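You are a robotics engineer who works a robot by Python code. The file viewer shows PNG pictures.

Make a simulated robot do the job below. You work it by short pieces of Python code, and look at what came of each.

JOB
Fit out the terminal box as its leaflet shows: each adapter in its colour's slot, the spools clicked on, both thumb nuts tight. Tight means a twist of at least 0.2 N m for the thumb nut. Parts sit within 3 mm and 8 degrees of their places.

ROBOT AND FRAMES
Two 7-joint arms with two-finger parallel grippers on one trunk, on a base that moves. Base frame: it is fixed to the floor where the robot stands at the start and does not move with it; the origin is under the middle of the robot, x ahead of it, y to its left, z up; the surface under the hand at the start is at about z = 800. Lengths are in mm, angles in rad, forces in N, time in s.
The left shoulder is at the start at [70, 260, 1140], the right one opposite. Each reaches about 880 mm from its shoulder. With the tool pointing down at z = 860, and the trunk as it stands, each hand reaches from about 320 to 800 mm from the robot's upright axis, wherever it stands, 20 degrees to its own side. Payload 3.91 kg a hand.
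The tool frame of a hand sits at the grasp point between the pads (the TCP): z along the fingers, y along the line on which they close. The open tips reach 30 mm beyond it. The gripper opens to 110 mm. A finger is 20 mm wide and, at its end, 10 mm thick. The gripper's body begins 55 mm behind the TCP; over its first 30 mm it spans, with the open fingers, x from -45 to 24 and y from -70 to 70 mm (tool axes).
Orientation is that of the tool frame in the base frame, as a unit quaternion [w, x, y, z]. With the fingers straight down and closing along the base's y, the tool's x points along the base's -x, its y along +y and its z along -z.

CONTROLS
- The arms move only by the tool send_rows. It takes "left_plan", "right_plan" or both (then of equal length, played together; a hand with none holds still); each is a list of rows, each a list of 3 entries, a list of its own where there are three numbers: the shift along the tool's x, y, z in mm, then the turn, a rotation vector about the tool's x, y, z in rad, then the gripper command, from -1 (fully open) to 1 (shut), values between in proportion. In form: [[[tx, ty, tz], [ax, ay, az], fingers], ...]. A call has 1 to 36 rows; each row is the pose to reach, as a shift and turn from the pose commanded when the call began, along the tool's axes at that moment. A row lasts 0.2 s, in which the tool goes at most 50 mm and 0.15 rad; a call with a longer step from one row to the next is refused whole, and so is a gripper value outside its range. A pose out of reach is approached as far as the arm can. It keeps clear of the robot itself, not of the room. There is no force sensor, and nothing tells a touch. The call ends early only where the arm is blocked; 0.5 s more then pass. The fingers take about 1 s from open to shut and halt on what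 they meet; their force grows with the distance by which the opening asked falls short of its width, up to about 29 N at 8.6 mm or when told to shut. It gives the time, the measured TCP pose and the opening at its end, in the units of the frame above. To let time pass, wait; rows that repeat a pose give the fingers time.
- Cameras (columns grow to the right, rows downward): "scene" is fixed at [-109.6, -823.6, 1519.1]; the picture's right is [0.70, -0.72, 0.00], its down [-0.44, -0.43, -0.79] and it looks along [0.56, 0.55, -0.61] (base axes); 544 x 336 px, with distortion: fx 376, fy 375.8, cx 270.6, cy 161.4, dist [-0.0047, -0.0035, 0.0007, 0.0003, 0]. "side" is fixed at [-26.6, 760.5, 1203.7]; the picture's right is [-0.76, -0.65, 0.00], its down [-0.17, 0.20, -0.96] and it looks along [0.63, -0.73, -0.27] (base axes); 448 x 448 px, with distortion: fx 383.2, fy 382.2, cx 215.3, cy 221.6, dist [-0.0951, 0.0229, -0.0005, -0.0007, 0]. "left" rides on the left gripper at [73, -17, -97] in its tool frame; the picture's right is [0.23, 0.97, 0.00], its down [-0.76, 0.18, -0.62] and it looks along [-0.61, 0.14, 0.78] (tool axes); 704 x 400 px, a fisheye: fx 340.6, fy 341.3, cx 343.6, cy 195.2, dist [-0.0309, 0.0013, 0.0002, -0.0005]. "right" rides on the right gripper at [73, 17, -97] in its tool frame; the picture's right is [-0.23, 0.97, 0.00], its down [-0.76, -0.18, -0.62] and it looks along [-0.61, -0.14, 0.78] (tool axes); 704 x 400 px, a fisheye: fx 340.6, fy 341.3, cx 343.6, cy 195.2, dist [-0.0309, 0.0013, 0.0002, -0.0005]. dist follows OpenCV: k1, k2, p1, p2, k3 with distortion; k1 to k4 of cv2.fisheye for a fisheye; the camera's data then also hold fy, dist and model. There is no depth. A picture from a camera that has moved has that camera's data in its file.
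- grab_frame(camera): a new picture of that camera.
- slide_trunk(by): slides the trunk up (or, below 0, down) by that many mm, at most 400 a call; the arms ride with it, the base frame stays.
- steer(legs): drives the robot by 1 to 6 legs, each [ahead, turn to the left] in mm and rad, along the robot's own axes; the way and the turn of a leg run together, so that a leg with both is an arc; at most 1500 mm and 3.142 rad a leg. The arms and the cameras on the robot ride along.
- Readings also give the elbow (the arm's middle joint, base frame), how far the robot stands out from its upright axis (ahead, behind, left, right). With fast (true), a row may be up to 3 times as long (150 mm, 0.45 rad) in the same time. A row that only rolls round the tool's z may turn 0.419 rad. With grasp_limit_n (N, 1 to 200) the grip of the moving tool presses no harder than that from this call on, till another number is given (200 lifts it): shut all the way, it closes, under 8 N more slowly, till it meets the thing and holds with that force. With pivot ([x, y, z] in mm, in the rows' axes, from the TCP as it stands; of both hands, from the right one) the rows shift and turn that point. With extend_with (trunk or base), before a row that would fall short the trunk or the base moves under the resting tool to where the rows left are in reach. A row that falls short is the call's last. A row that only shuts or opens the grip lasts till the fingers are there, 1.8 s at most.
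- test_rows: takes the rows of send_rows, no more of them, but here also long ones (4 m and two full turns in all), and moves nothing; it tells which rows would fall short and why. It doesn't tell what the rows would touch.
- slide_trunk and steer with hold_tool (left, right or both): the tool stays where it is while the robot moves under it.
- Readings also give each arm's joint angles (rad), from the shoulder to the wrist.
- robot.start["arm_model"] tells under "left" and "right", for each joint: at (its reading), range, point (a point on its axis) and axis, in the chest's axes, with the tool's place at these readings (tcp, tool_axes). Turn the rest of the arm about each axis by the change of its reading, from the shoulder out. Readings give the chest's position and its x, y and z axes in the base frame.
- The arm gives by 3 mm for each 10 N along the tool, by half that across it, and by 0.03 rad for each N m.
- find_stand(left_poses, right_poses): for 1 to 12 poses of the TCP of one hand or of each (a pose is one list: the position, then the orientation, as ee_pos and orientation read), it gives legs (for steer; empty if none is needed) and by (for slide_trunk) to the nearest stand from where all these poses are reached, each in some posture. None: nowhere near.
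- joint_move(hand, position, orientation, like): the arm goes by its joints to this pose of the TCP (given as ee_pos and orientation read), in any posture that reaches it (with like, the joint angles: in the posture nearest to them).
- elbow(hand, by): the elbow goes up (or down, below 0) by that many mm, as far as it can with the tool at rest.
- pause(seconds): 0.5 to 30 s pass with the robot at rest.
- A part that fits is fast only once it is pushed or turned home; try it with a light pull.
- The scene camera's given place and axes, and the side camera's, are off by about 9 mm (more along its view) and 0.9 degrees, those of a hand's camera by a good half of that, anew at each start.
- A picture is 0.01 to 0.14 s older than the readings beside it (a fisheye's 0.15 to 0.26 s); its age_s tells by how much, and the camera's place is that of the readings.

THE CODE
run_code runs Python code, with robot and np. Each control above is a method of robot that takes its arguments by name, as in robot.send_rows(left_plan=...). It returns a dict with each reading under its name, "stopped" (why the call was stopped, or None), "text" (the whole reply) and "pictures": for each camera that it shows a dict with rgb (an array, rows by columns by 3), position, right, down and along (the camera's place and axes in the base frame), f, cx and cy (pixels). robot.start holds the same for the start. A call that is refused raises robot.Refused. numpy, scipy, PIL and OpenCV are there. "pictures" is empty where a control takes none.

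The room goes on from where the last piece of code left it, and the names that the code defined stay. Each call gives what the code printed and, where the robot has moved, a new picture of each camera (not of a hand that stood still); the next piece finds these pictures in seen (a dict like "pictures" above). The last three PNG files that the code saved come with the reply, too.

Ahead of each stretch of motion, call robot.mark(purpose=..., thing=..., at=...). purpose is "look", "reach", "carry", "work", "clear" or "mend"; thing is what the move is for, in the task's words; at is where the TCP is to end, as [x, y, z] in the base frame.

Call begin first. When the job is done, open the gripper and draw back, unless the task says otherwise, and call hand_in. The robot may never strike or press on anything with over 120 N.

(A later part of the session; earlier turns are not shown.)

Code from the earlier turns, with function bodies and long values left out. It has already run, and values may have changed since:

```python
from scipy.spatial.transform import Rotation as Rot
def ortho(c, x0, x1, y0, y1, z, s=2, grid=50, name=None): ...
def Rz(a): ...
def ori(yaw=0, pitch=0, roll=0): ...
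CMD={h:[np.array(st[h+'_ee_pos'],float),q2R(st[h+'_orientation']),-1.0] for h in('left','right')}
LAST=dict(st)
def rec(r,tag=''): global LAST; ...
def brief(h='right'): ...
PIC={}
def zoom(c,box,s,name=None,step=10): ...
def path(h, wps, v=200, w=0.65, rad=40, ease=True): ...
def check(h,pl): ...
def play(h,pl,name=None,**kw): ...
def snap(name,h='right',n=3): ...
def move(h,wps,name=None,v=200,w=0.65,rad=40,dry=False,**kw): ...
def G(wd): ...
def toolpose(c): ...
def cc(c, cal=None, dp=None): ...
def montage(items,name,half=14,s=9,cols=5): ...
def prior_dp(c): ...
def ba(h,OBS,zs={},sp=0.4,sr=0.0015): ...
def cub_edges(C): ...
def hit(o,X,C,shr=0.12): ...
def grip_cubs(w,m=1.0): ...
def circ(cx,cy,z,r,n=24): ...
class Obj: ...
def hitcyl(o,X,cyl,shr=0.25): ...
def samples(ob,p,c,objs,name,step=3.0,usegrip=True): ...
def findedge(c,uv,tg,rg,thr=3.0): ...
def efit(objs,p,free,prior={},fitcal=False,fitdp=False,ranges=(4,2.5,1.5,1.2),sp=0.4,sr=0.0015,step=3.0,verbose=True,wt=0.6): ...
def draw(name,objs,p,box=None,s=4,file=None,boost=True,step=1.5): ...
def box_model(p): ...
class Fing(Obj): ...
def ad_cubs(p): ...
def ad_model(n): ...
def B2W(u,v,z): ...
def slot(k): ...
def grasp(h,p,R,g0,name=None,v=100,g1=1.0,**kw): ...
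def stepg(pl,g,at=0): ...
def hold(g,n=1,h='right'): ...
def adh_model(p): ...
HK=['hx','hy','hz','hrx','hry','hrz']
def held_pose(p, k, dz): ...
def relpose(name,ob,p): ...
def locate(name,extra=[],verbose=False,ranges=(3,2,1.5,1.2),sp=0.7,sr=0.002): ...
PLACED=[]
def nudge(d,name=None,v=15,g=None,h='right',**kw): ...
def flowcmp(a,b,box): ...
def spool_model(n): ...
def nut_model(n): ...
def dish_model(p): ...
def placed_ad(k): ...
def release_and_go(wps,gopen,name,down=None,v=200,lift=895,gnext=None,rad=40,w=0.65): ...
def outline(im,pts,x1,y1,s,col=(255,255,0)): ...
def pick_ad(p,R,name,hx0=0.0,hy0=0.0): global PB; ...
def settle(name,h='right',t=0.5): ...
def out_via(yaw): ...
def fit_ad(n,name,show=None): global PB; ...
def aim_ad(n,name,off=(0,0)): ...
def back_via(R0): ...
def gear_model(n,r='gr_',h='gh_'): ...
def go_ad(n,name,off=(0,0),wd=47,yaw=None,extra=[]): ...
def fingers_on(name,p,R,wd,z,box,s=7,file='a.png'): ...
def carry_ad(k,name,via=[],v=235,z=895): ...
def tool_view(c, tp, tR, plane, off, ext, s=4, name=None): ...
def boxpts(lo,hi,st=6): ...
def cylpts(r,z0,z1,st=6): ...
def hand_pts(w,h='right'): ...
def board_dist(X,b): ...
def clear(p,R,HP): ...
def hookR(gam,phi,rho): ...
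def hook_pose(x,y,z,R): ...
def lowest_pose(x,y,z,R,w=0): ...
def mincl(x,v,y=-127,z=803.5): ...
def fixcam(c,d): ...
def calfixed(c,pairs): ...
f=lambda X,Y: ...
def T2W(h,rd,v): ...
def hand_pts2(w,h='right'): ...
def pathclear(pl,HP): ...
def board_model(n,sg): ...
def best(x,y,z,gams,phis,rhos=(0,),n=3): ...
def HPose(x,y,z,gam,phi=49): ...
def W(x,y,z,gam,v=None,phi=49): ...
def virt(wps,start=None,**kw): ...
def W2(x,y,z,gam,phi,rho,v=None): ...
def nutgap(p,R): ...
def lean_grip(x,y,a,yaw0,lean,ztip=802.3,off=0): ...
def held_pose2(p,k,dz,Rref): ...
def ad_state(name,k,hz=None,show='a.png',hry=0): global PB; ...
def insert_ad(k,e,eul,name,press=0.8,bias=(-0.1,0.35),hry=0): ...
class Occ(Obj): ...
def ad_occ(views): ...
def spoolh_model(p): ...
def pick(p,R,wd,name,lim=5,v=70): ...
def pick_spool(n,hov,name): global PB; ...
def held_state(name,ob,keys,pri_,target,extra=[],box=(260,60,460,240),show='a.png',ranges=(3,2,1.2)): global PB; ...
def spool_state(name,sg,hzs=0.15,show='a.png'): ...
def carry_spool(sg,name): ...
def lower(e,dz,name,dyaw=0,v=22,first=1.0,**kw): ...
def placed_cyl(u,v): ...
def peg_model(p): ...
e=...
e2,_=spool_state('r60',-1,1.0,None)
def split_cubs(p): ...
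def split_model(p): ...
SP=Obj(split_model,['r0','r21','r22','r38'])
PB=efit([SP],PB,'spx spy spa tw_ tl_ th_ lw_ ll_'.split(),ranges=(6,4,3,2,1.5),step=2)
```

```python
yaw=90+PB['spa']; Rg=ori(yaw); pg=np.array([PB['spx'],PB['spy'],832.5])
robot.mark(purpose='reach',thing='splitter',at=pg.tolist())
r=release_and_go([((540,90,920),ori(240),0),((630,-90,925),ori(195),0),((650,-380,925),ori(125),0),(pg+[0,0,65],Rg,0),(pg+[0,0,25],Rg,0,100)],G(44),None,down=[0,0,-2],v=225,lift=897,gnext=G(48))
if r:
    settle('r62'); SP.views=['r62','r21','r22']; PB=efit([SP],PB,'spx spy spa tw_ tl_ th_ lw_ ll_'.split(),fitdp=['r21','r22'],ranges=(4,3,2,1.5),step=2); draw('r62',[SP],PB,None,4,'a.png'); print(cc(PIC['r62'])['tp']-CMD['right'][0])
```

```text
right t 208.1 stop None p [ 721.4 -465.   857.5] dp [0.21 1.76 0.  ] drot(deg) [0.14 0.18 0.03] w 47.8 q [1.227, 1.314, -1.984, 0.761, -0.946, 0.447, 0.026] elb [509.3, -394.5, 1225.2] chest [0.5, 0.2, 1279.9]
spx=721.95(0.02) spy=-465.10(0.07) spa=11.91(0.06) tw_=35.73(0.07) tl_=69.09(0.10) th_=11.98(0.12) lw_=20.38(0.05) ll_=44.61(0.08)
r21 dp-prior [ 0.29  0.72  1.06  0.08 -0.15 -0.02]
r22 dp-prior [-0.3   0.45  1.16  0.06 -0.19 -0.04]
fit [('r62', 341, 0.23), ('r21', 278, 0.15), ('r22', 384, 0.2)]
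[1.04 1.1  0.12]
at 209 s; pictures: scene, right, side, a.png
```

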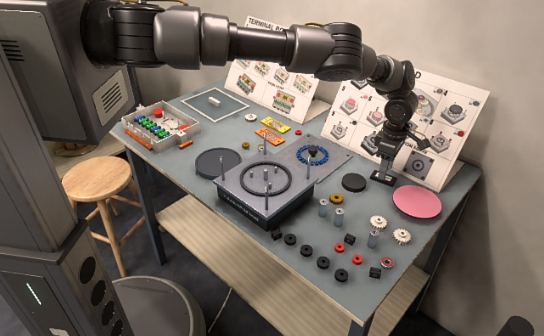

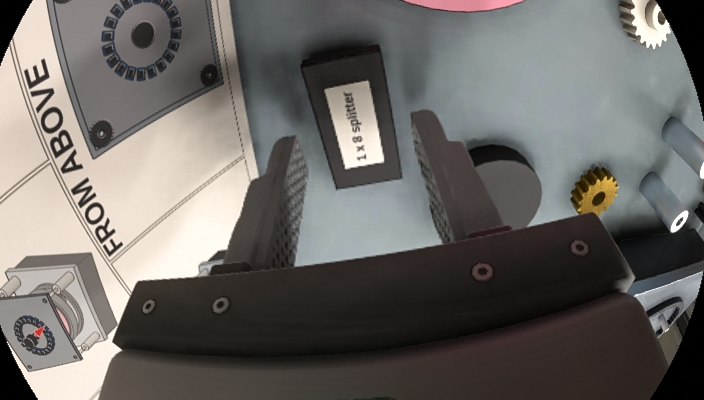

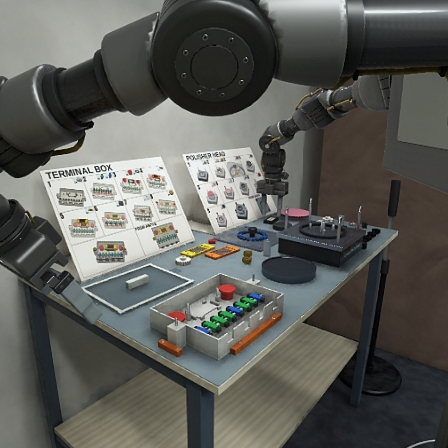

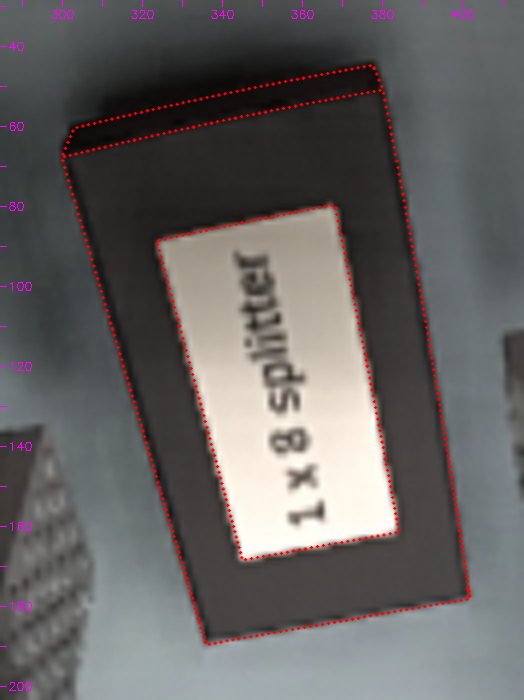

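```python
R0T=np.array([[0,1,0],[1,0,0],[0,0,-1.]])
def inhand(model,hkey):
    def m(p):
        o=dict(model(p)); Q=Rot.from_rotvec(np.radians([p['hrx'],p['hry'],p['hrz']])).as_matrix()@R0T
        o.update(R=Q,t=np.array([p['hx'],p['hy'],p['hz']])-Q@[0,0,hkey(p)]); return o
    return m
def fit_inhand(ob,name,hz,show='b.png',box=(260,20,460,260),hry=0,hx=0):
    global PB
    PB.update(hx=hx,hy=0.2,hz=hz,hrx=0,hry=hry,hrz=0); ob.views=[name]
    PB=efit([ob],PB,HK,{'hz':(hz,0.25),'hrx':(0,0.3),'hry':(hry,0.3)},ranges=(4,3,2,1.2),step=2)
    if show: draw(name,[ob],PB,box,3,show)
def place_pose(ob,uvz,Rref,flat=True,hry=0):
    m=ob.model(dict(PB,hrx=0,hry=hry) if flat else PB); best=None
    for fl in(0,180):
        R=Rz(PB['byaw']+fl)@m['R'].T; s=np.trace(R@Rref.T)
        if best is None or s>best[0]: best=(s,R)
    return B2W(*uvz)-best[1]@m['t'],best[1]
SPH=Obj(inhand(split_model,lambda p:p['th_']),[],'tool')
err=cc(PIC['r62'])['tp']-PIC['r62']['cmd'][0]; R=ori(90+PB['spa'])
zt=pick([PB['spx']-err[0],PB['spy']-err[1],833],R,29,'r63',lim=10)
fit_inhand(SPH,'r63',zt-PB['z0']-PB['th_'])
if 34<LAST['right_width']<37:
    pt,Rt=place_pose(SPH,(42,0,817.5),ori(91)); g=CMD['right'][2]; c0=CMD['right'][0]
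    robot.mark(purpose='carry',thing='splitter',at=(pt-[0,0,10]).tolist())
    if move('right',[((c0[0]-5,c0[1],900),R,g,130),((650,-380,925),R,g),((630,-90,925),ori(95),g),((540,120,920),Rt,g),((pt[0],pt[1],905),Rt,g),((pt[0],pt[1],880),Rt,g,130),(pt,Rt,g,80)],v=235):
        settle('r64'); pri_h=lambda s=0.15:{'hz':(PB['hz'],s),'hrx':(0,1),'hry':(0,1)}
        e,eul=held_state('r64',SPH,HK,pri_h(),[42,0,PB['pz']],box=(240,10,480,260))
```

```text
right t 211.3 stop None p [ 720.6 -465.   831.9] dp [-0.31  1.2  -1.1 ] drot(deg) [ 0.31  0.19 -0.15] w 35.5 q [1.189, 1.272, -2.077, 0.735, -0.826, 0.517, 0.117] elb [516.2, -384.1, 1211.1] chest [-0.8, 0.8, 1276.6]
hx=-0.34(0.09) hy=0.16(0.03) hz=19.68(0.15) hrx=-0.06(0.23) hry=0.82(0.14) hrz=0.17(0.07)
fit [('r63', 317, 0.24)]
right t 216.9 stop None p [450.5 227.8 847.7] dp [ 0.7   1.19 -1.46] drot(deg) [-0.    0.16  0.15] w 35.5 q [1.433, 0.141, -1.963, 1.506, -1.152, -0.108, 1.969] elb [525.4, 28.5, 1213.6] chest [0.7, -0.4, 1276.8]
in hand [-0.2   0.16 19.63 -0.63  0.99  0.18] | off [-0.23 -0.34  8.77] angles [ 0.11 -0.76  1.14] | tool-cmd [-0.03  0.08 -1.56]
at 217 s; pictures: scene, right, side, b.png, a.png
```

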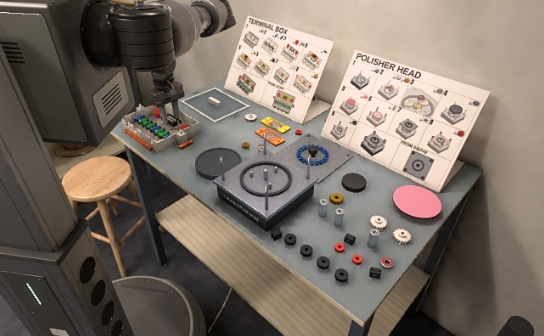

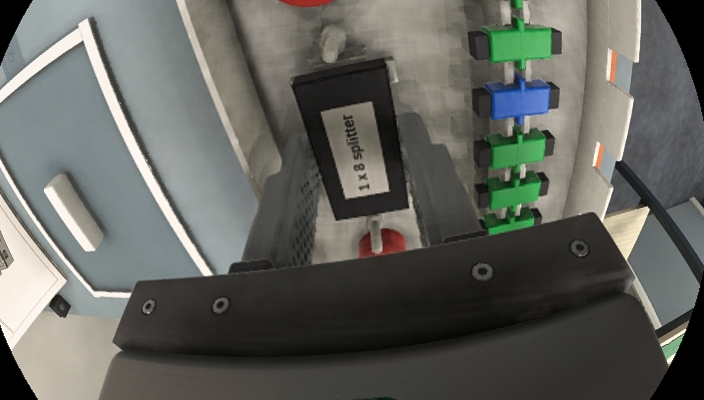

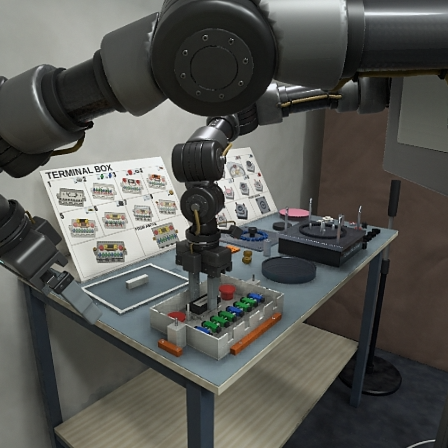

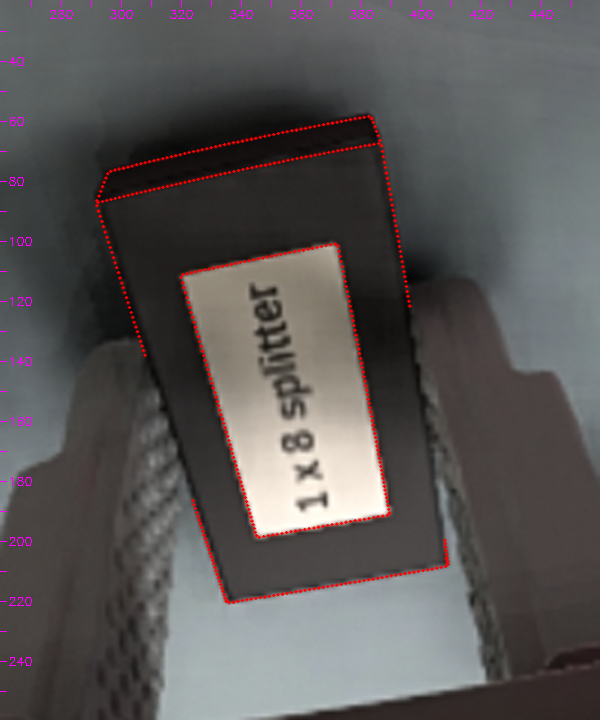

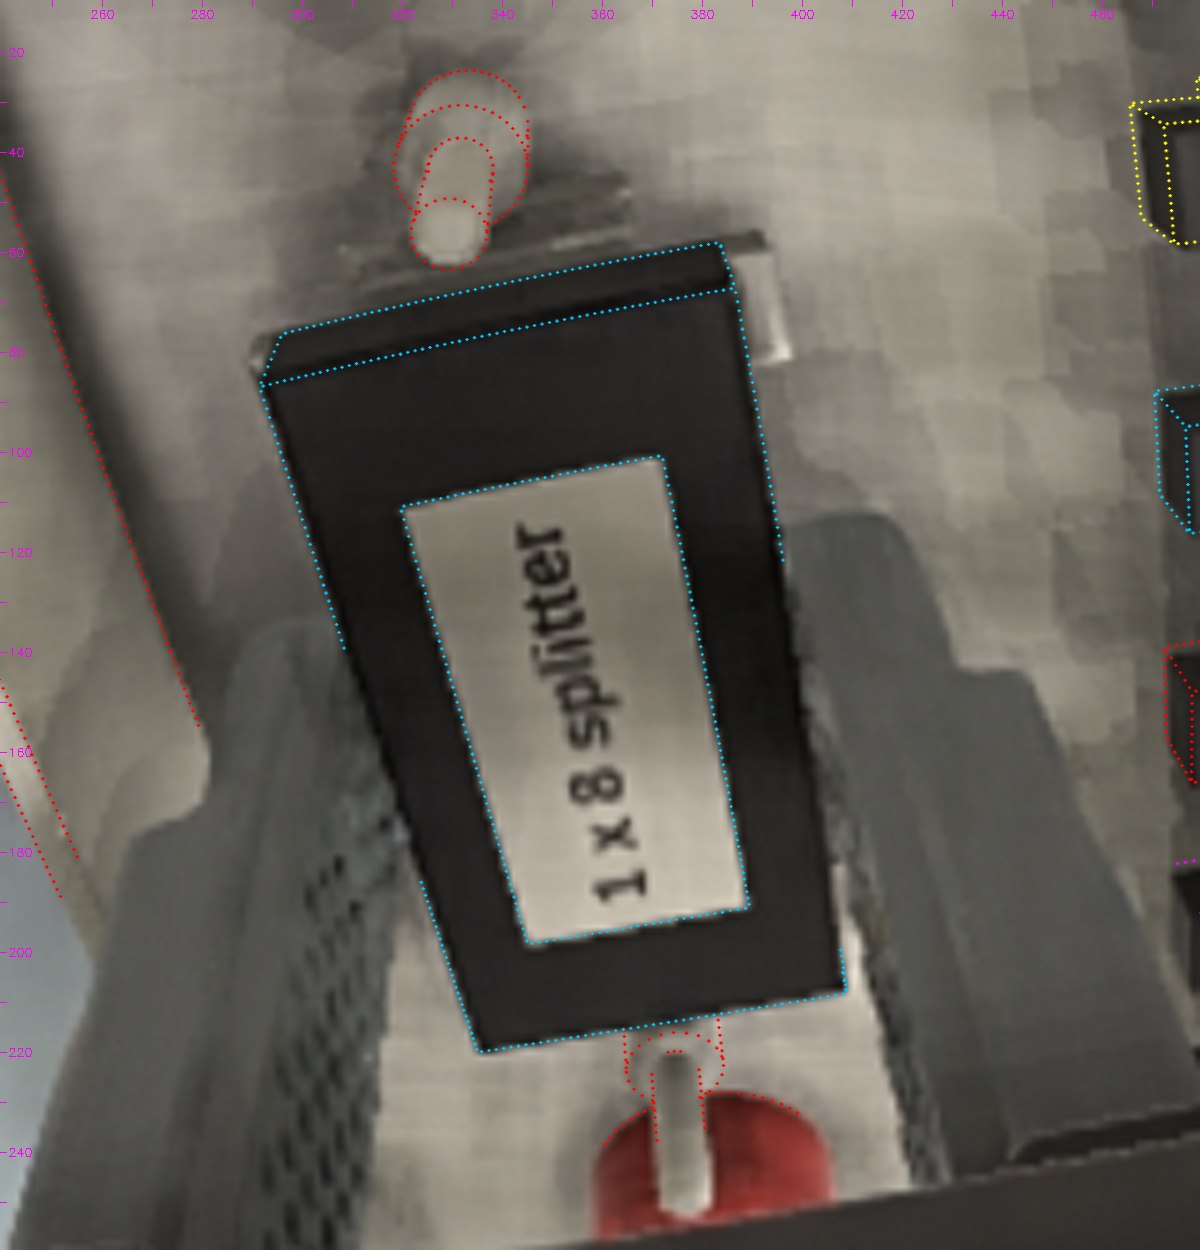

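```python
lower(e,e[2]+2.5,'r65'); e2,eul2=held_state('r65',SPH,HK,pri_h(0.6),[42,0,PB['pz']],box=(240,10,480,260),show=None)
c=cc(PIC['r47']); ortho(c,600,750,-140,20,807,6,10,'a.png'); c=cc(PIC['r15']); ortho(c,600,750,-140,20,807,6,10,'b.png');
```

```text
right t 218.3 stop None p [449.8 227.5 839.7] dp [-0.22  0.54  1.81] drot(deg) [-0.    0.16  0.15] w 35.1 q [1.417, 0.136, -1.97, 1.484, -1.141, -0.113, 1.953] elb [521.4, 31.6, 1206.4] chest [0.2, -0.4, 1276.8]
in hand [-0.39  0.14 19.82 -0.33  0.64  0.19] | off [0.29 0.36 0.09] angles [ 0.05 -0.46  0.73] | tool-cmd [0.17 0.15 1.22]
at 219 s; pictures: scene, right, side, a.png, b.png
```

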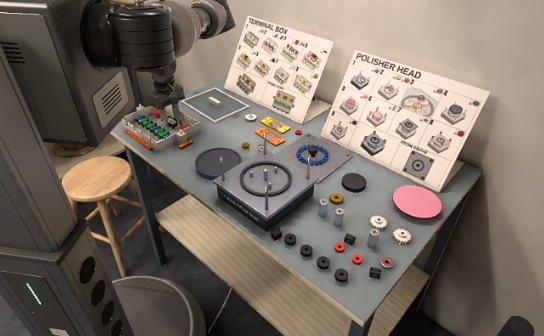

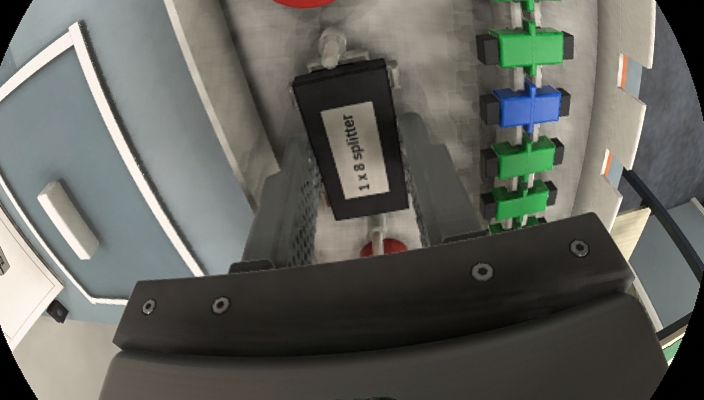

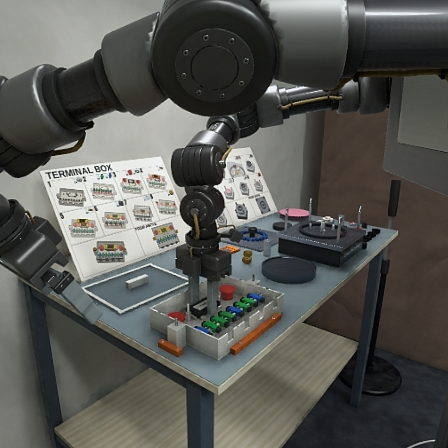

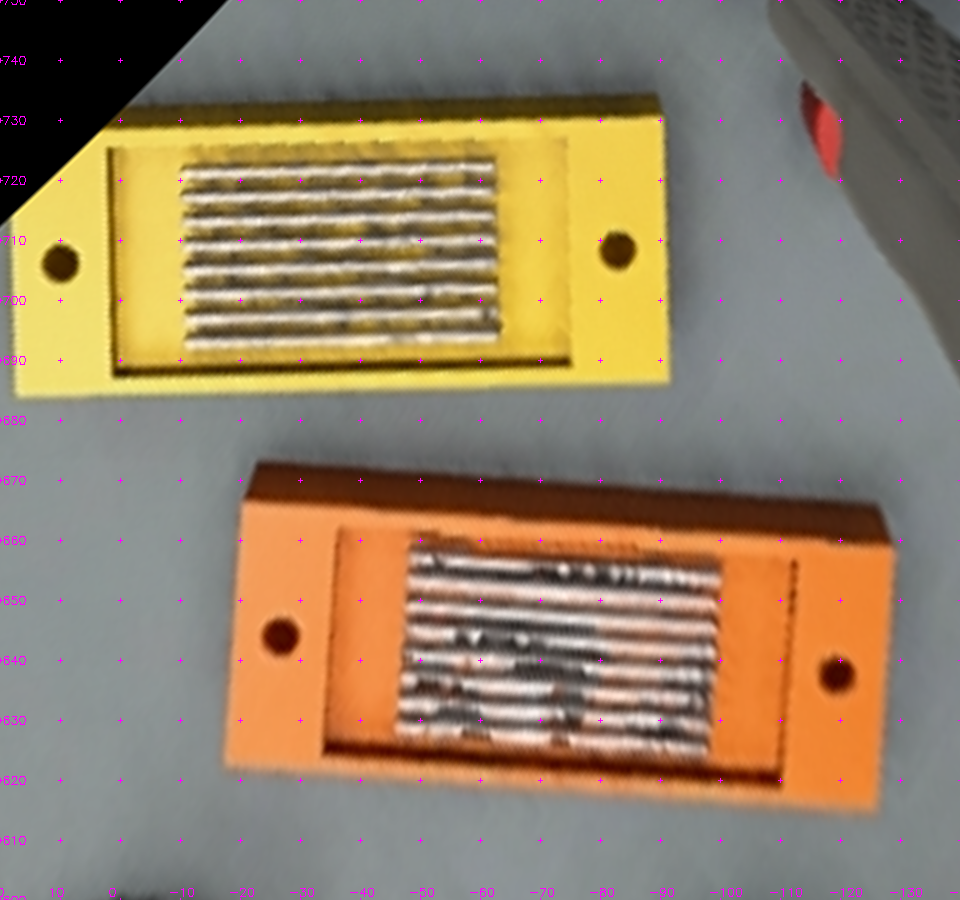

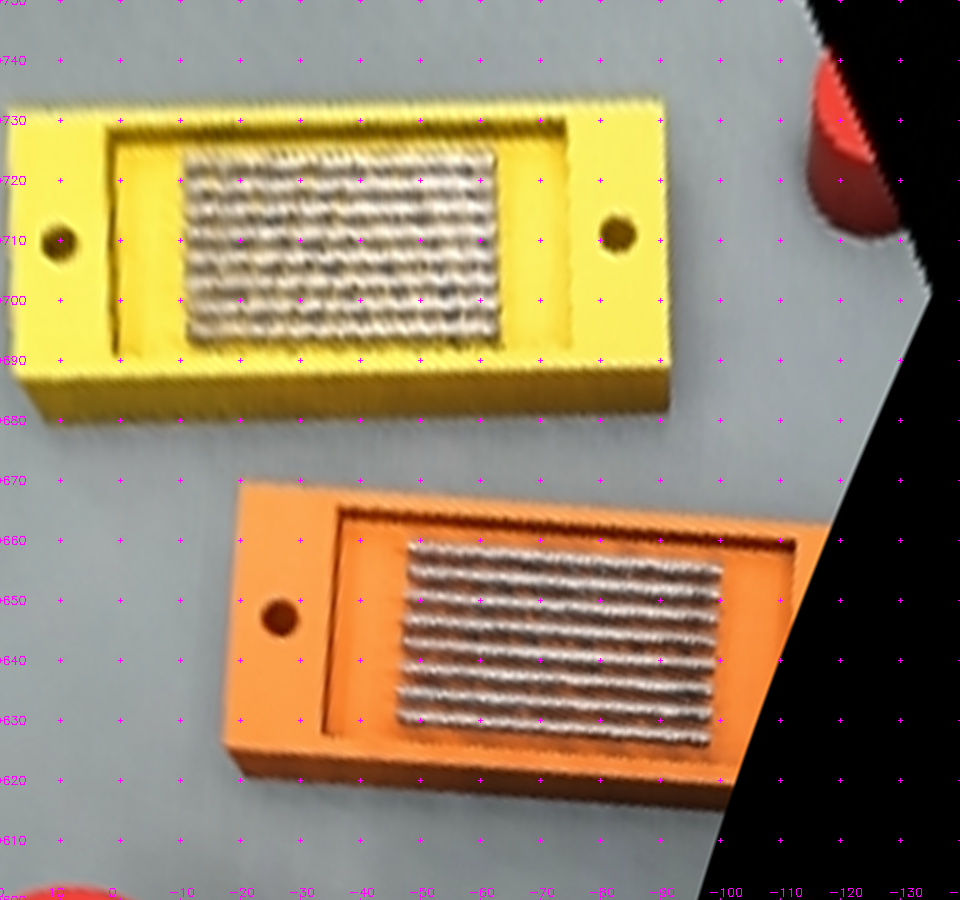

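```python
PLACED.append(Obj(lambda p: dict(R=Rz(p['byaw']),t=B2W(42,0,p['pz']),cubs=split_cubs(p)),[]))
def tray_model(n):
    def m(p):
        a,b,z=p['yrw']/2,p['yrl']/2,p['yh']; F=np.array([[a,b,z],[a,-b,z],[-a,-b,z],[-a,b,z]])
        return dict(R=Rz(p[n+'a']),t=[p[n+'x'],p[n+'y'],p['z0']],cubs=[[-p['yw']/2,p['yw']/2,-p['yl']/2,p['yl']/2,0,z]],extra=[(F,np.roll(F,1,0)),circ(0,p['yp'],z,p['yr'],12),circ(0,-p['yp'],z,p['yr'],12)])
    return m
PB.update(ox=642.5,oy=-73,oa=-4,yx=709,yy=-36,ya=1.3,yw=44,yl=108,yh=8,yp=46,yr=3,yrw=39,yrl=76)
TO=Obj(tray_model('o'),['r15','r47','r57']);TY=Obj(tray_model('y'),['r15','r47','r57'])
PB=efit([TO,TY],PB,'ox oy oa yx yy ya yw yl yh yp yr yrw yrl'.split(),fitdp=['r15','r47','r57'],ranges=(4,3,2,1.5),step=2.5)
Rg=ori(90+PB['oa']); pg=np.array([PB['ox'],PB['oy'],832.3])
robot.mark(purpose='reach',thing='orange tray',at=pg.tolist())
r=release_and_go([(pg+[0,0,65],Rg,0),(pg+[0,0,24],Rg,0,100)],G(41),None,down=[0,0,1.5],v=220,lift=897,gnext=G(52))
if r:
    settle('r66'); TO.views=['r66'];TY.views=['r66']; PB=efit([TO,TY],PB,'ox oy oa yx yy ya'.split(),ranges=(3,2,1.5),step=2); draw('r66',[TO,TY],PB,None,3,'a.png'); print(cc(PIC['r66'])['tp']-CMD['right'][0])
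```

```text
ox=642.63(0.24) oy=-73.60(0.25) oa=-3.99(0.07) yx=708.52(0.25) yy=-37.27(0.25) ya=1.28(0.06) yw=43.94(0.07) yl=108.12(0.14) yh=7.43(0.05) yp=46.05(0.08) yr=2.99(0.05) yrw=37.99(0.07) yrl=76.16(0.11)
r15 dp-prior [-0.15  0.86  0.28 -0.05 -0.04  0.14]
r47 dp-prior [-0.06 -0.23  0.62  0.07  0.06 -0.01]
r57 dp-prior [ 0.21 -0.63 -0.23 -0.04  0.07 -0.05]
fit [('r15', 323, 0.12), ('r47', 370, 0.08), ('r57', 142, 0.18), ('r15', 344, 0.12), ('r47', 403, 0.09), ('r57', 361, 0.1)]
right t 223.0 stop None p [642.6 -74.7 855.7] dp [-0.03 -1.1  -0.6 ] drot(deg) [0.08 0.08 0.26] w 52.2 q [1.484, 0.942, -2.04, 1.63, -1.031, -0.08, 1.368] elb [575.6, -263.5, 1246.7] chest [1.1, -0.1, 1280.2]
ox=642.45(0.02) oy=-73.96(0.02) oa=-3.97(0.04) yx=708.31(0.04) yy=-37.72(0.04) ya=1.24(0.06)
fit [('r66', 551, 0.18), ('r66', 270, 0.12)]
[ 0.19 -0.89  0.44]
at 224 s; pictures: scene, right, side, a.png
```

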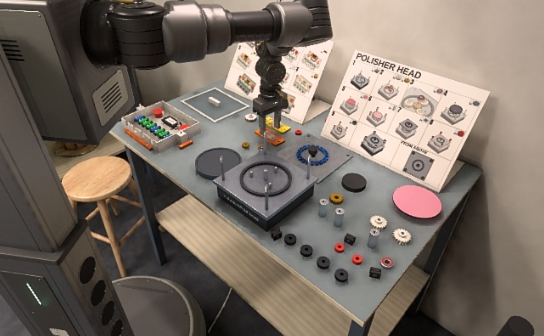

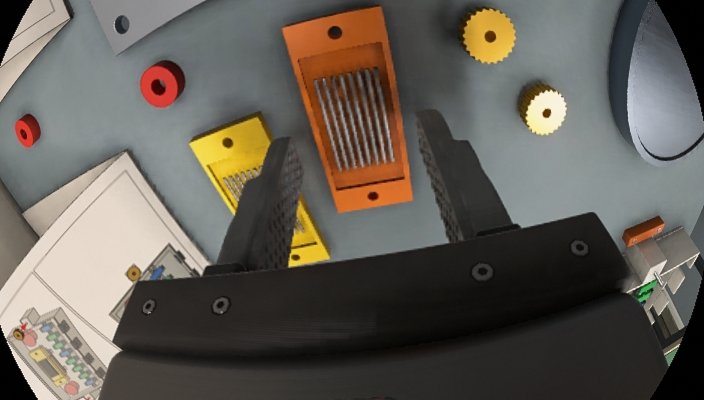

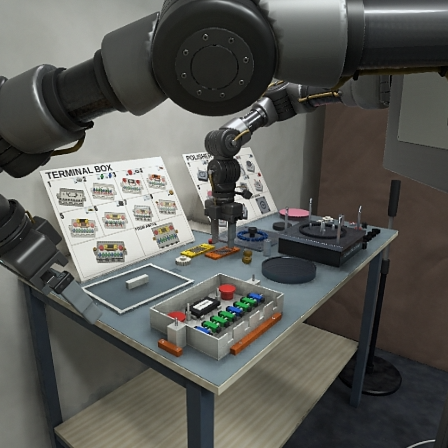

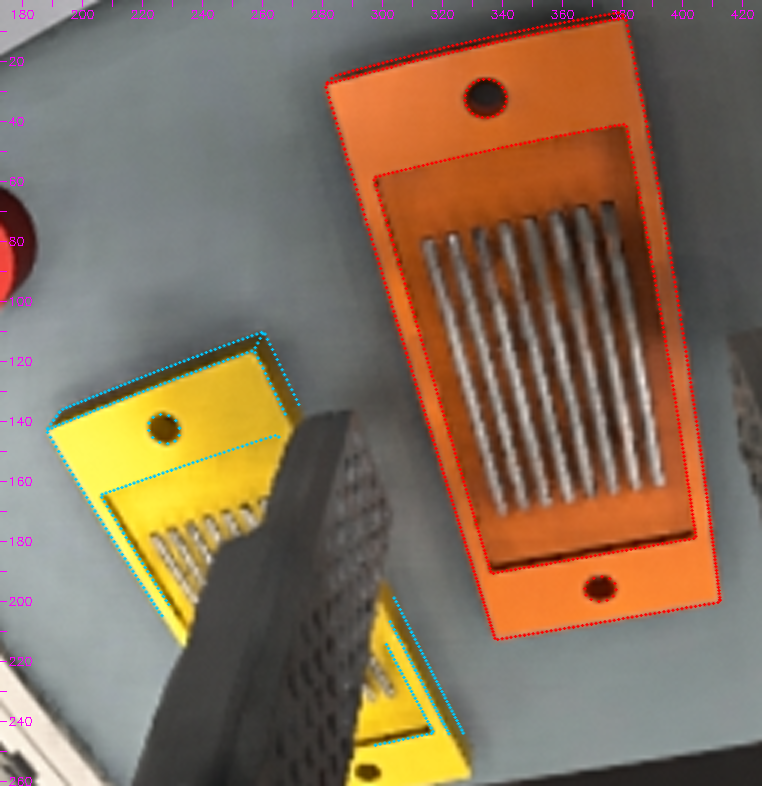

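```python
import inspect
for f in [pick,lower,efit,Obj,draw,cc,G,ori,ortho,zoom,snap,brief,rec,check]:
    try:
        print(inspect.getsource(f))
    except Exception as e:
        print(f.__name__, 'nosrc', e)
from PIL import Image
Image.fromarray(PIC['r66']['rgb']).resize((1408,800),Image.LANCZOS).save('a.png')
```

```text
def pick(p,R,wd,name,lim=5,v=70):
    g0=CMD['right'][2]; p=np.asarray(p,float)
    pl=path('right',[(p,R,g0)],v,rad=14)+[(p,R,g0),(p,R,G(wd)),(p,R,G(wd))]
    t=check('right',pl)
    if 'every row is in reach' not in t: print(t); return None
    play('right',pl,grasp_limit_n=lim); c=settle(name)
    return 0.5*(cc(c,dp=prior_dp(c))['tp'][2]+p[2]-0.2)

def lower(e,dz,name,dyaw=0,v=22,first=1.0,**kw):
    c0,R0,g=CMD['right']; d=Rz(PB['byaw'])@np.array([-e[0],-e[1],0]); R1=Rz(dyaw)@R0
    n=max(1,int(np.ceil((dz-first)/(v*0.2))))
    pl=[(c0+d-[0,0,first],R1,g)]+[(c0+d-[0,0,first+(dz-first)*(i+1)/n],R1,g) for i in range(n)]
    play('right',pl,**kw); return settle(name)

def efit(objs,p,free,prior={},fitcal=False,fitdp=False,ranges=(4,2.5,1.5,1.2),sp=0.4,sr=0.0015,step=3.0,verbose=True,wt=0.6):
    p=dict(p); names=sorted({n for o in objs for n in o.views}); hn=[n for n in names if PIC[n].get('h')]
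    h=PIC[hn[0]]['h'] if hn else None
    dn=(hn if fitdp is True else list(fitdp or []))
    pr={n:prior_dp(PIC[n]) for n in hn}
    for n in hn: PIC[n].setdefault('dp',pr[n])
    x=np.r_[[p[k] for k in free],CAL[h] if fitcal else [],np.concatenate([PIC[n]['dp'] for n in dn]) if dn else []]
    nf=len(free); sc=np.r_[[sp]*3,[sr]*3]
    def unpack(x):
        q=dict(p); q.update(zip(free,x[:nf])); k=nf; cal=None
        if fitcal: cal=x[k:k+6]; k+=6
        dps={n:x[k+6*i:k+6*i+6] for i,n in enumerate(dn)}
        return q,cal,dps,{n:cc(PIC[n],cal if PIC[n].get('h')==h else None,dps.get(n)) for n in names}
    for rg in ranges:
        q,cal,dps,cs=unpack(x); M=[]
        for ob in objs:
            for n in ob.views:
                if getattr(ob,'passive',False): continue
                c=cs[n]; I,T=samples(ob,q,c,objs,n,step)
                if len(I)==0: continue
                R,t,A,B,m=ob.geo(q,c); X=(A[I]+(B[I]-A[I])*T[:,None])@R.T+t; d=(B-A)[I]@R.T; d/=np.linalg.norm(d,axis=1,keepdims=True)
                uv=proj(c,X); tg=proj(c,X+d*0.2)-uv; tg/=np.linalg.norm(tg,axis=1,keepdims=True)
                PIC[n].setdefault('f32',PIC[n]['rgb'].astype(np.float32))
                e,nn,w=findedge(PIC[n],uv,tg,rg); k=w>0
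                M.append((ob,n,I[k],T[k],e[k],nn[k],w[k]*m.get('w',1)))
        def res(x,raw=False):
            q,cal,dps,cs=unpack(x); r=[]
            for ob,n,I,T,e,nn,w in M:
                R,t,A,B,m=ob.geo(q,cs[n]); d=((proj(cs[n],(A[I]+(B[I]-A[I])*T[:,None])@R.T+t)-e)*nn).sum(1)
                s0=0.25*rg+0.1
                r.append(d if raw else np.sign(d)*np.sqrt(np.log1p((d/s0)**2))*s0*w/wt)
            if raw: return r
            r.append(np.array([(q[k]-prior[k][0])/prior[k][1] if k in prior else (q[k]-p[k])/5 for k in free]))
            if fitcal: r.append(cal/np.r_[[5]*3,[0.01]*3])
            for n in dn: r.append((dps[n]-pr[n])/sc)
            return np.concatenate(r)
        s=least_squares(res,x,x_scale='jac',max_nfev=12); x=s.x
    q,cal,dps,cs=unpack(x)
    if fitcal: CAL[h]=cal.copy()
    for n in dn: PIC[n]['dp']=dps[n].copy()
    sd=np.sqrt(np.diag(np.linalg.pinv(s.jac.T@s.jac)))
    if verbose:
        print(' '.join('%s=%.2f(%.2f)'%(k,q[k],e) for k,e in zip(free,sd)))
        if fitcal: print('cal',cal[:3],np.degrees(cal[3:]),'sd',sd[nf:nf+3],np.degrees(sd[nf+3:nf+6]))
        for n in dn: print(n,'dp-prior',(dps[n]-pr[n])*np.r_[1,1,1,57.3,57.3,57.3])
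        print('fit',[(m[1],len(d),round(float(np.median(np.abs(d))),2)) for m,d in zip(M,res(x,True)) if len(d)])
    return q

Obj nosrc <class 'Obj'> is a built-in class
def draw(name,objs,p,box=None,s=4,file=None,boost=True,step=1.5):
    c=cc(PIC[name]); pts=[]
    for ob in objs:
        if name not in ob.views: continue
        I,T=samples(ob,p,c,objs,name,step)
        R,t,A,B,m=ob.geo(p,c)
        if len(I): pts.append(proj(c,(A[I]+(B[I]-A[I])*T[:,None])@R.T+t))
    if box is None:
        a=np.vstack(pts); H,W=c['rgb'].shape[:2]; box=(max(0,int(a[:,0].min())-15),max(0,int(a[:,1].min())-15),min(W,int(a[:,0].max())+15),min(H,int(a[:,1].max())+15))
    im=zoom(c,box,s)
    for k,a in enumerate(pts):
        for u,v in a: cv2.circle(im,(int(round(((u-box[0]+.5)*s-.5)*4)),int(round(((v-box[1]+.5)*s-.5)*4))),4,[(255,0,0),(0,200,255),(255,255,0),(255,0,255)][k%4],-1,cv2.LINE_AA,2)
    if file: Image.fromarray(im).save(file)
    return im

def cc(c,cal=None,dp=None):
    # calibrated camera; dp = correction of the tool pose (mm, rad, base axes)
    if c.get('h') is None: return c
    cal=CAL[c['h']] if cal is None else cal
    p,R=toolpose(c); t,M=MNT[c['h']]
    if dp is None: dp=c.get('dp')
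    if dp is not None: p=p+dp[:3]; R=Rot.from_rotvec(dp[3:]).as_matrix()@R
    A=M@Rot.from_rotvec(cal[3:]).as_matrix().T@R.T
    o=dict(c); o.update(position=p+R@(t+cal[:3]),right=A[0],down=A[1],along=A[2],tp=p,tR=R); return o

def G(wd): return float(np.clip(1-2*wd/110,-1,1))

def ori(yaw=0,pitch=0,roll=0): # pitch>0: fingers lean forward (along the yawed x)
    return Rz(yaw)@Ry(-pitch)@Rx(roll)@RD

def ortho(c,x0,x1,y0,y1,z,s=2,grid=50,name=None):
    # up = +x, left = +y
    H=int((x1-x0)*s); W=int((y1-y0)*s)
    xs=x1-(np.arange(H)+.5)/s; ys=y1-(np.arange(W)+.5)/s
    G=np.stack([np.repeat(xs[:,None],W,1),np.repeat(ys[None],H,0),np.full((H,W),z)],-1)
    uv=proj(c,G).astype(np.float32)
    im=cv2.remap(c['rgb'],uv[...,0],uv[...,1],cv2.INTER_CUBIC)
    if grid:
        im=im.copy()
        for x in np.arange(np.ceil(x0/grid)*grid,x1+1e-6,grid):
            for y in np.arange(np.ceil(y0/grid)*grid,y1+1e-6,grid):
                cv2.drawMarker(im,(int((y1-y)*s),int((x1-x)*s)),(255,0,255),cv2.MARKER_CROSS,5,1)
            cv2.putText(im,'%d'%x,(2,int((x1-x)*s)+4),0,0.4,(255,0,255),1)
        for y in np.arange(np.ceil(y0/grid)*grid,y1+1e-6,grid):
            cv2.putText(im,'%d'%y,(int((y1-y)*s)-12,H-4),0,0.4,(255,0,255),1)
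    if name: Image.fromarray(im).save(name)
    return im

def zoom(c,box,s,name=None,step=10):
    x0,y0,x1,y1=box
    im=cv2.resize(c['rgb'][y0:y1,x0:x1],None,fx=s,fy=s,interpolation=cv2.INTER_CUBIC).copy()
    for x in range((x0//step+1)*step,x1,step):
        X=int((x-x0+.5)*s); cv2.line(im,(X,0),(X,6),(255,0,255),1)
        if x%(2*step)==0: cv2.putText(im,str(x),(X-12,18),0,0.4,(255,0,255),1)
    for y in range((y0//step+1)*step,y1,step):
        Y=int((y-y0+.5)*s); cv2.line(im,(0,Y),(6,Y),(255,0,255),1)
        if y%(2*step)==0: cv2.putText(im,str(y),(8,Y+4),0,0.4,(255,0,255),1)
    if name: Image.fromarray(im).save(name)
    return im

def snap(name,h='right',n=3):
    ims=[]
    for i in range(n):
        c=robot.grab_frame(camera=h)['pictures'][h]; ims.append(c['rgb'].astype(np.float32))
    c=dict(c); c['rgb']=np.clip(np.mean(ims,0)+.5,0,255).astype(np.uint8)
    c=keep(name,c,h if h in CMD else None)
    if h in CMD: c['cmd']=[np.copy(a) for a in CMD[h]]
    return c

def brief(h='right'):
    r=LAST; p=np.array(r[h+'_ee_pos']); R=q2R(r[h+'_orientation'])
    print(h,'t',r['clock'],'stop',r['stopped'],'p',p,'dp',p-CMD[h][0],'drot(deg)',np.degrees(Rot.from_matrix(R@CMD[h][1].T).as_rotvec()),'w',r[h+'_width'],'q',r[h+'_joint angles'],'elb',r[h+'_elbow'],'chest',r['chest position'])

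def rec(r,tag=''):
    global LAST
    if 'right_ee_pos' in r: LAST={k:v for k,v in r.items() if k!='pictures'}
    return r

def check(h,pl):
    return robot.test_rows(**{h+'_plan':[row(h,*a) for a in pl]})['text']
at 224 s; pictures: a.png
```

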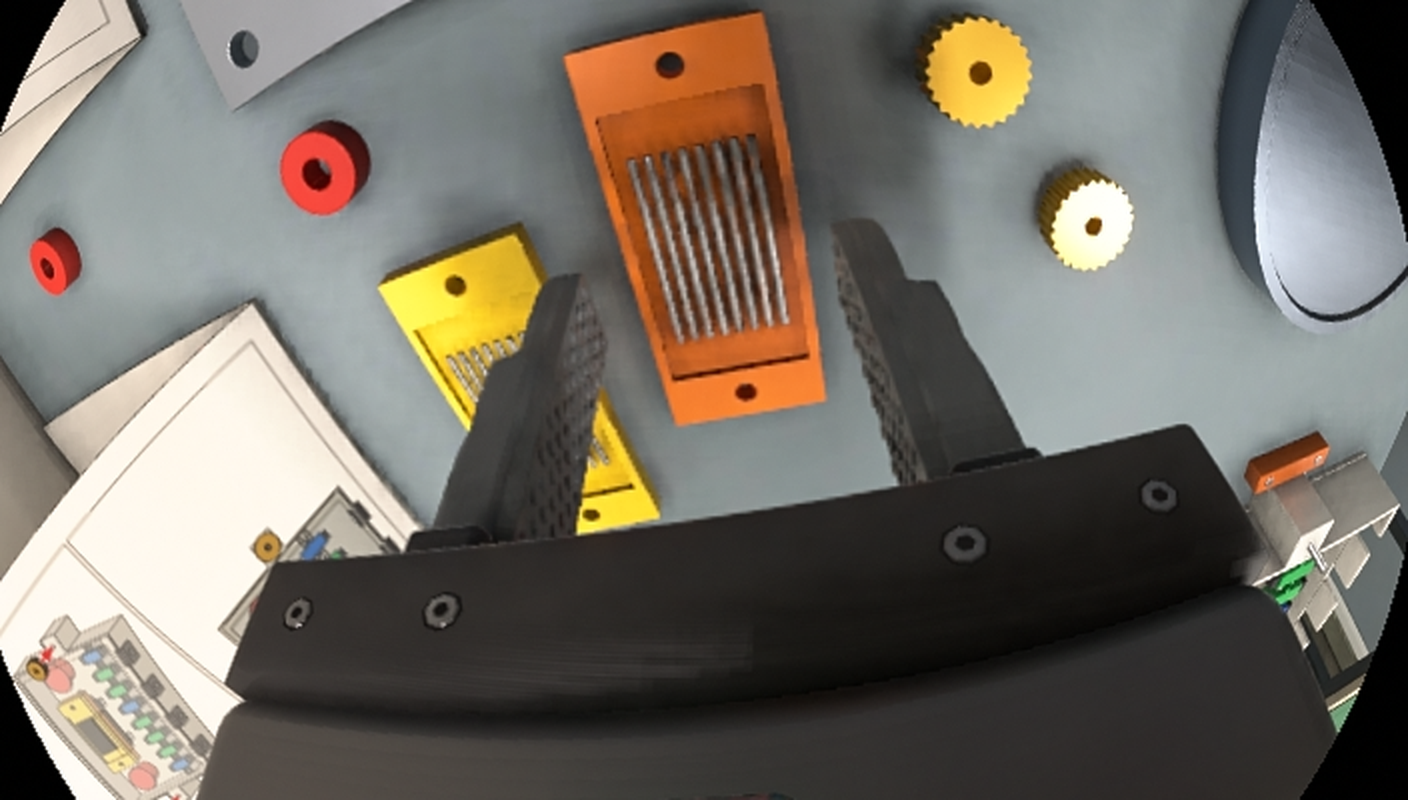

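```python
err=cc(PIC['r66'])['tp']-PIC['r66']['cmd'][0]
p=[PB['ox']-err[0],PB['oy']-err[1],832.3]
robot.mark(purpose='reach',thing='orange tray',at=[float(a) for a in p])
zt=pick(p,ori(90+PB['oa']),38,'r67',lim=10)
print(zt)
obO=Obj(inhand(tray_model('o'),lambda p:p['yh']),[],'tool')
fit_inhand(obO,'r67',zt-PB['z0']-PB['yh'],box=(220,0,500,260))
```

```text
right t 225.8 stop None p [642.5 -73.5 830.9] dp [ 0.24 -0.43 -1.4 ] drot(deg) [ 0.16 -0.01  0.16] w 43.6 q [1.426, 0.922, -2.04, 1.58, -0.984, -0.093, 1.344] elb [575.6, -257.7, 1228.9] chest [1.1, 0.3, 1280.2]
831.5164051213254
hx=0.18(0.03) hy=0.14(0.02) hz=23.82(0.08) hrx=-0.07(0.19) hry=0.27(0.08) hrz=0.02(0.03)
fit [('r67', 565, 0.2)]
at 226 s; pictures: scene, right, side, b.png
```

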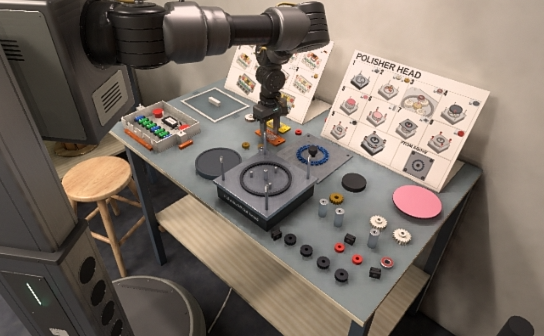

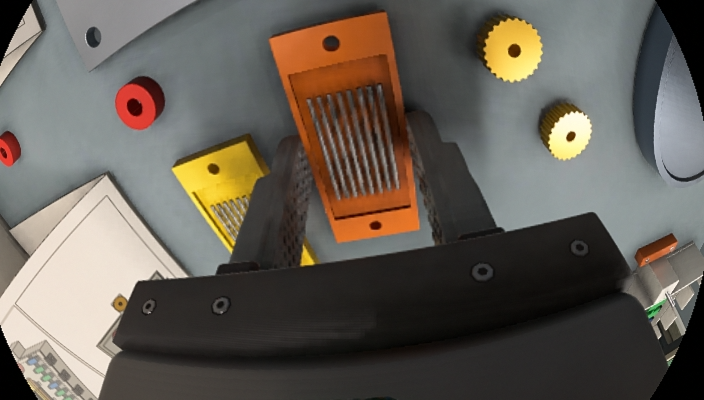

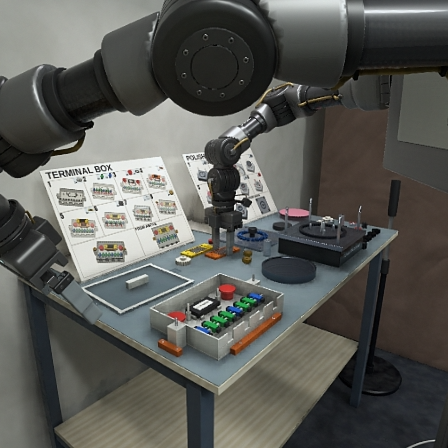

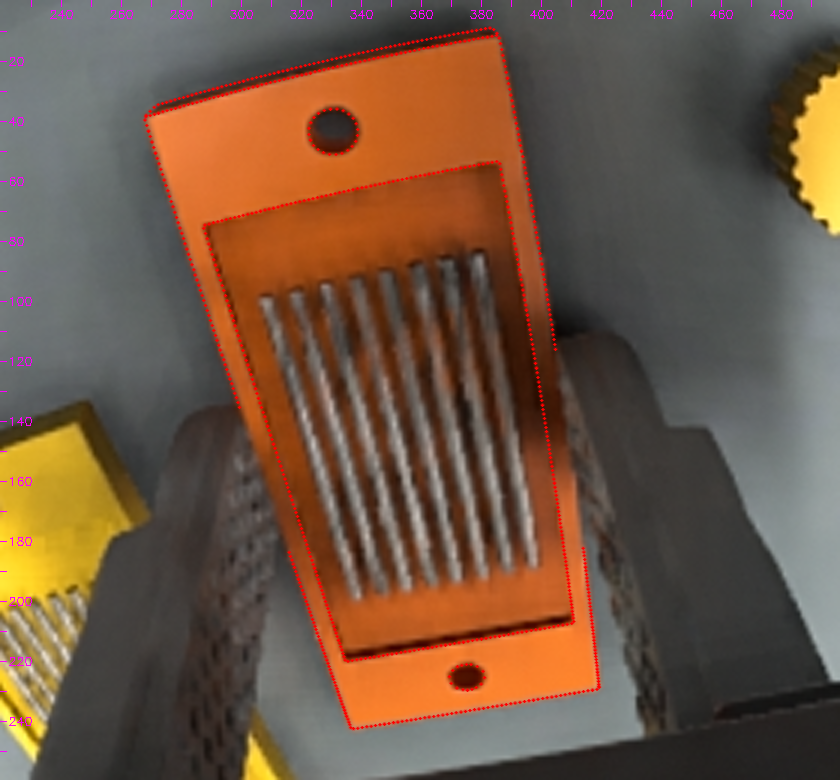

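```python
p,R=place_pose(obO,(42,0,846),ori(91))
print(p)
robot.mark(purpose='carry',thing='orange tray',at=[float(p[0]),float(p[1]),float(p[2]-24.6)])
c0,R0,g=CMD['right']
move('right',[((c0[0],c0[1],880),R0,g,130),((545,110,905),R,g),((p[0],p[1],900),R,g),(p,R,g,90)],v=220)
settle('r68')
e,eul=held_state('r68',obO,HK,pri_h(),(42,0,846),box=(200,0,520,280))
```

```text
[449.76 227.13 877.25]
right t 229.6 stop None p [450.7 227.  876.7] dp [ 0.94 -0.13 -0.55] drot(deg) [-0.16 -0.   -0.1 ] w 43.4 q [1.457, 0.159, -1.902, 1.546, -1.22, -0.103, 1.998] elb [530.7, 24.0, 1227.0] chest [-0.1, -0.4, 1280.5]
in hand [ 0.25  0.08 23.86 -0.04  0.19  0.06] | off [ 0.46  0.16 -0.15] angles [-0.4  -0.01  0.3 ] | tool-cmd [ 0.39  0.32 -0.11]
at 230 s; pictures: scene, right, side, a.png
```

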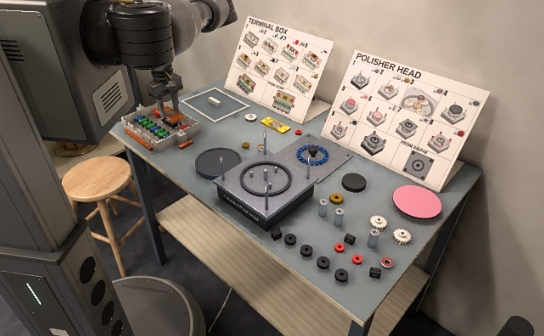

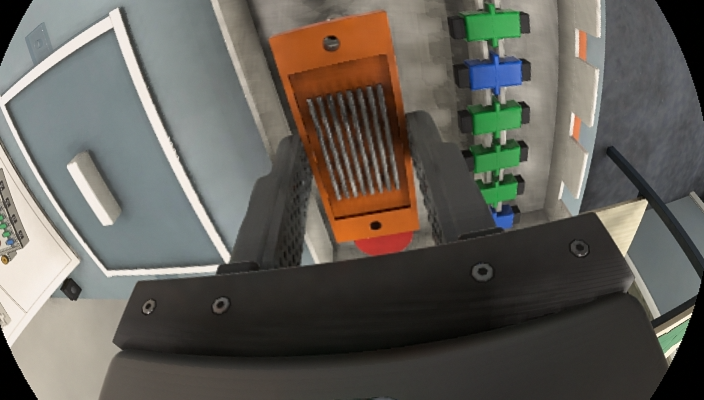

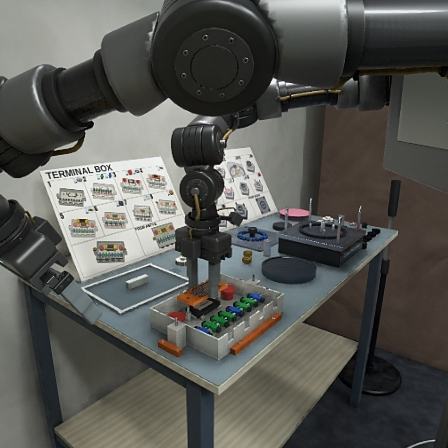

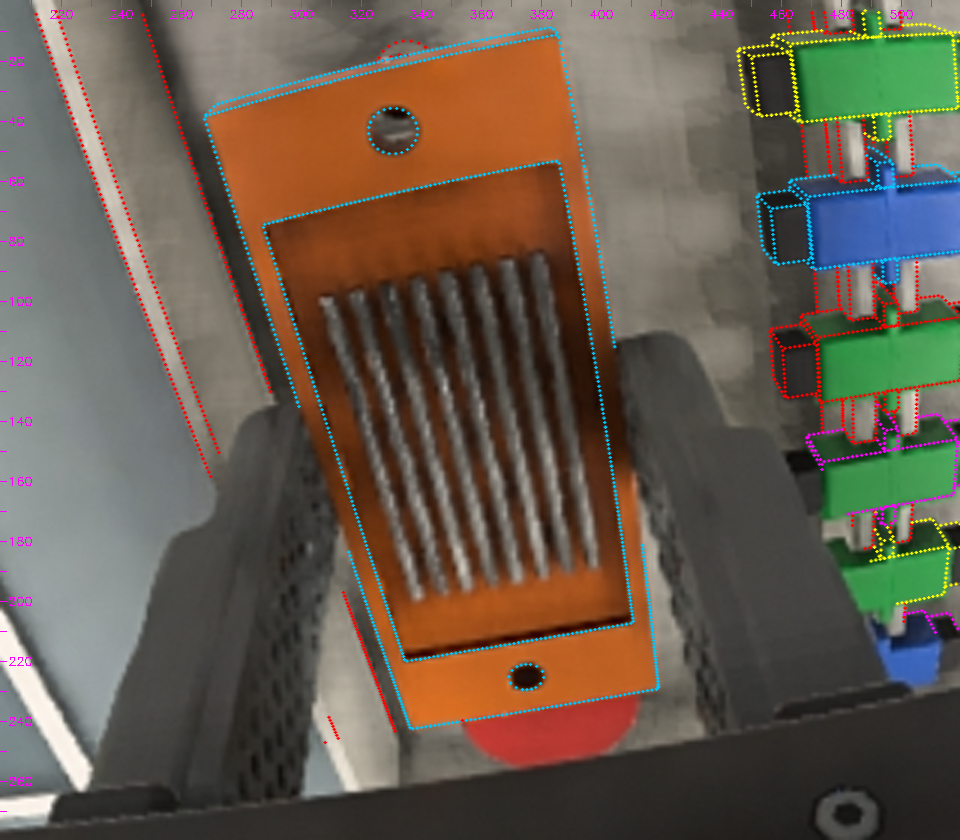

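```python
lower(e,8.5,'r69',dyaw=-eul[0],v=15)
e,eul=held_state('r69',obO,HK,pri_h(),(42,0,837.5),box=(200,0,520,280))
```

```text
right t 231.2 stop None p [450.1 226.8 869.2] dp [ 0.8  -0.17  0.45] drot(deg) [-0.08 -0.08 -0.09] w 43.4 q [1.443, 0.155, -1.909, 1.532, -1.21, -0.112, 1.979] elb [528.8, 24.2, 1221.2] chest [0.1, -0.6, 1280.5]
in hand [ 0.23  0.08 23.94 -0.22  0.18  0.06] | off [ 0.18  0.07 -0.16] angles [ 0.15 -0.27  0.31] | tool-cmd [ 0.64  0.38 -0.03]
at 232 s; pictures: scene, right, side, a.png
```

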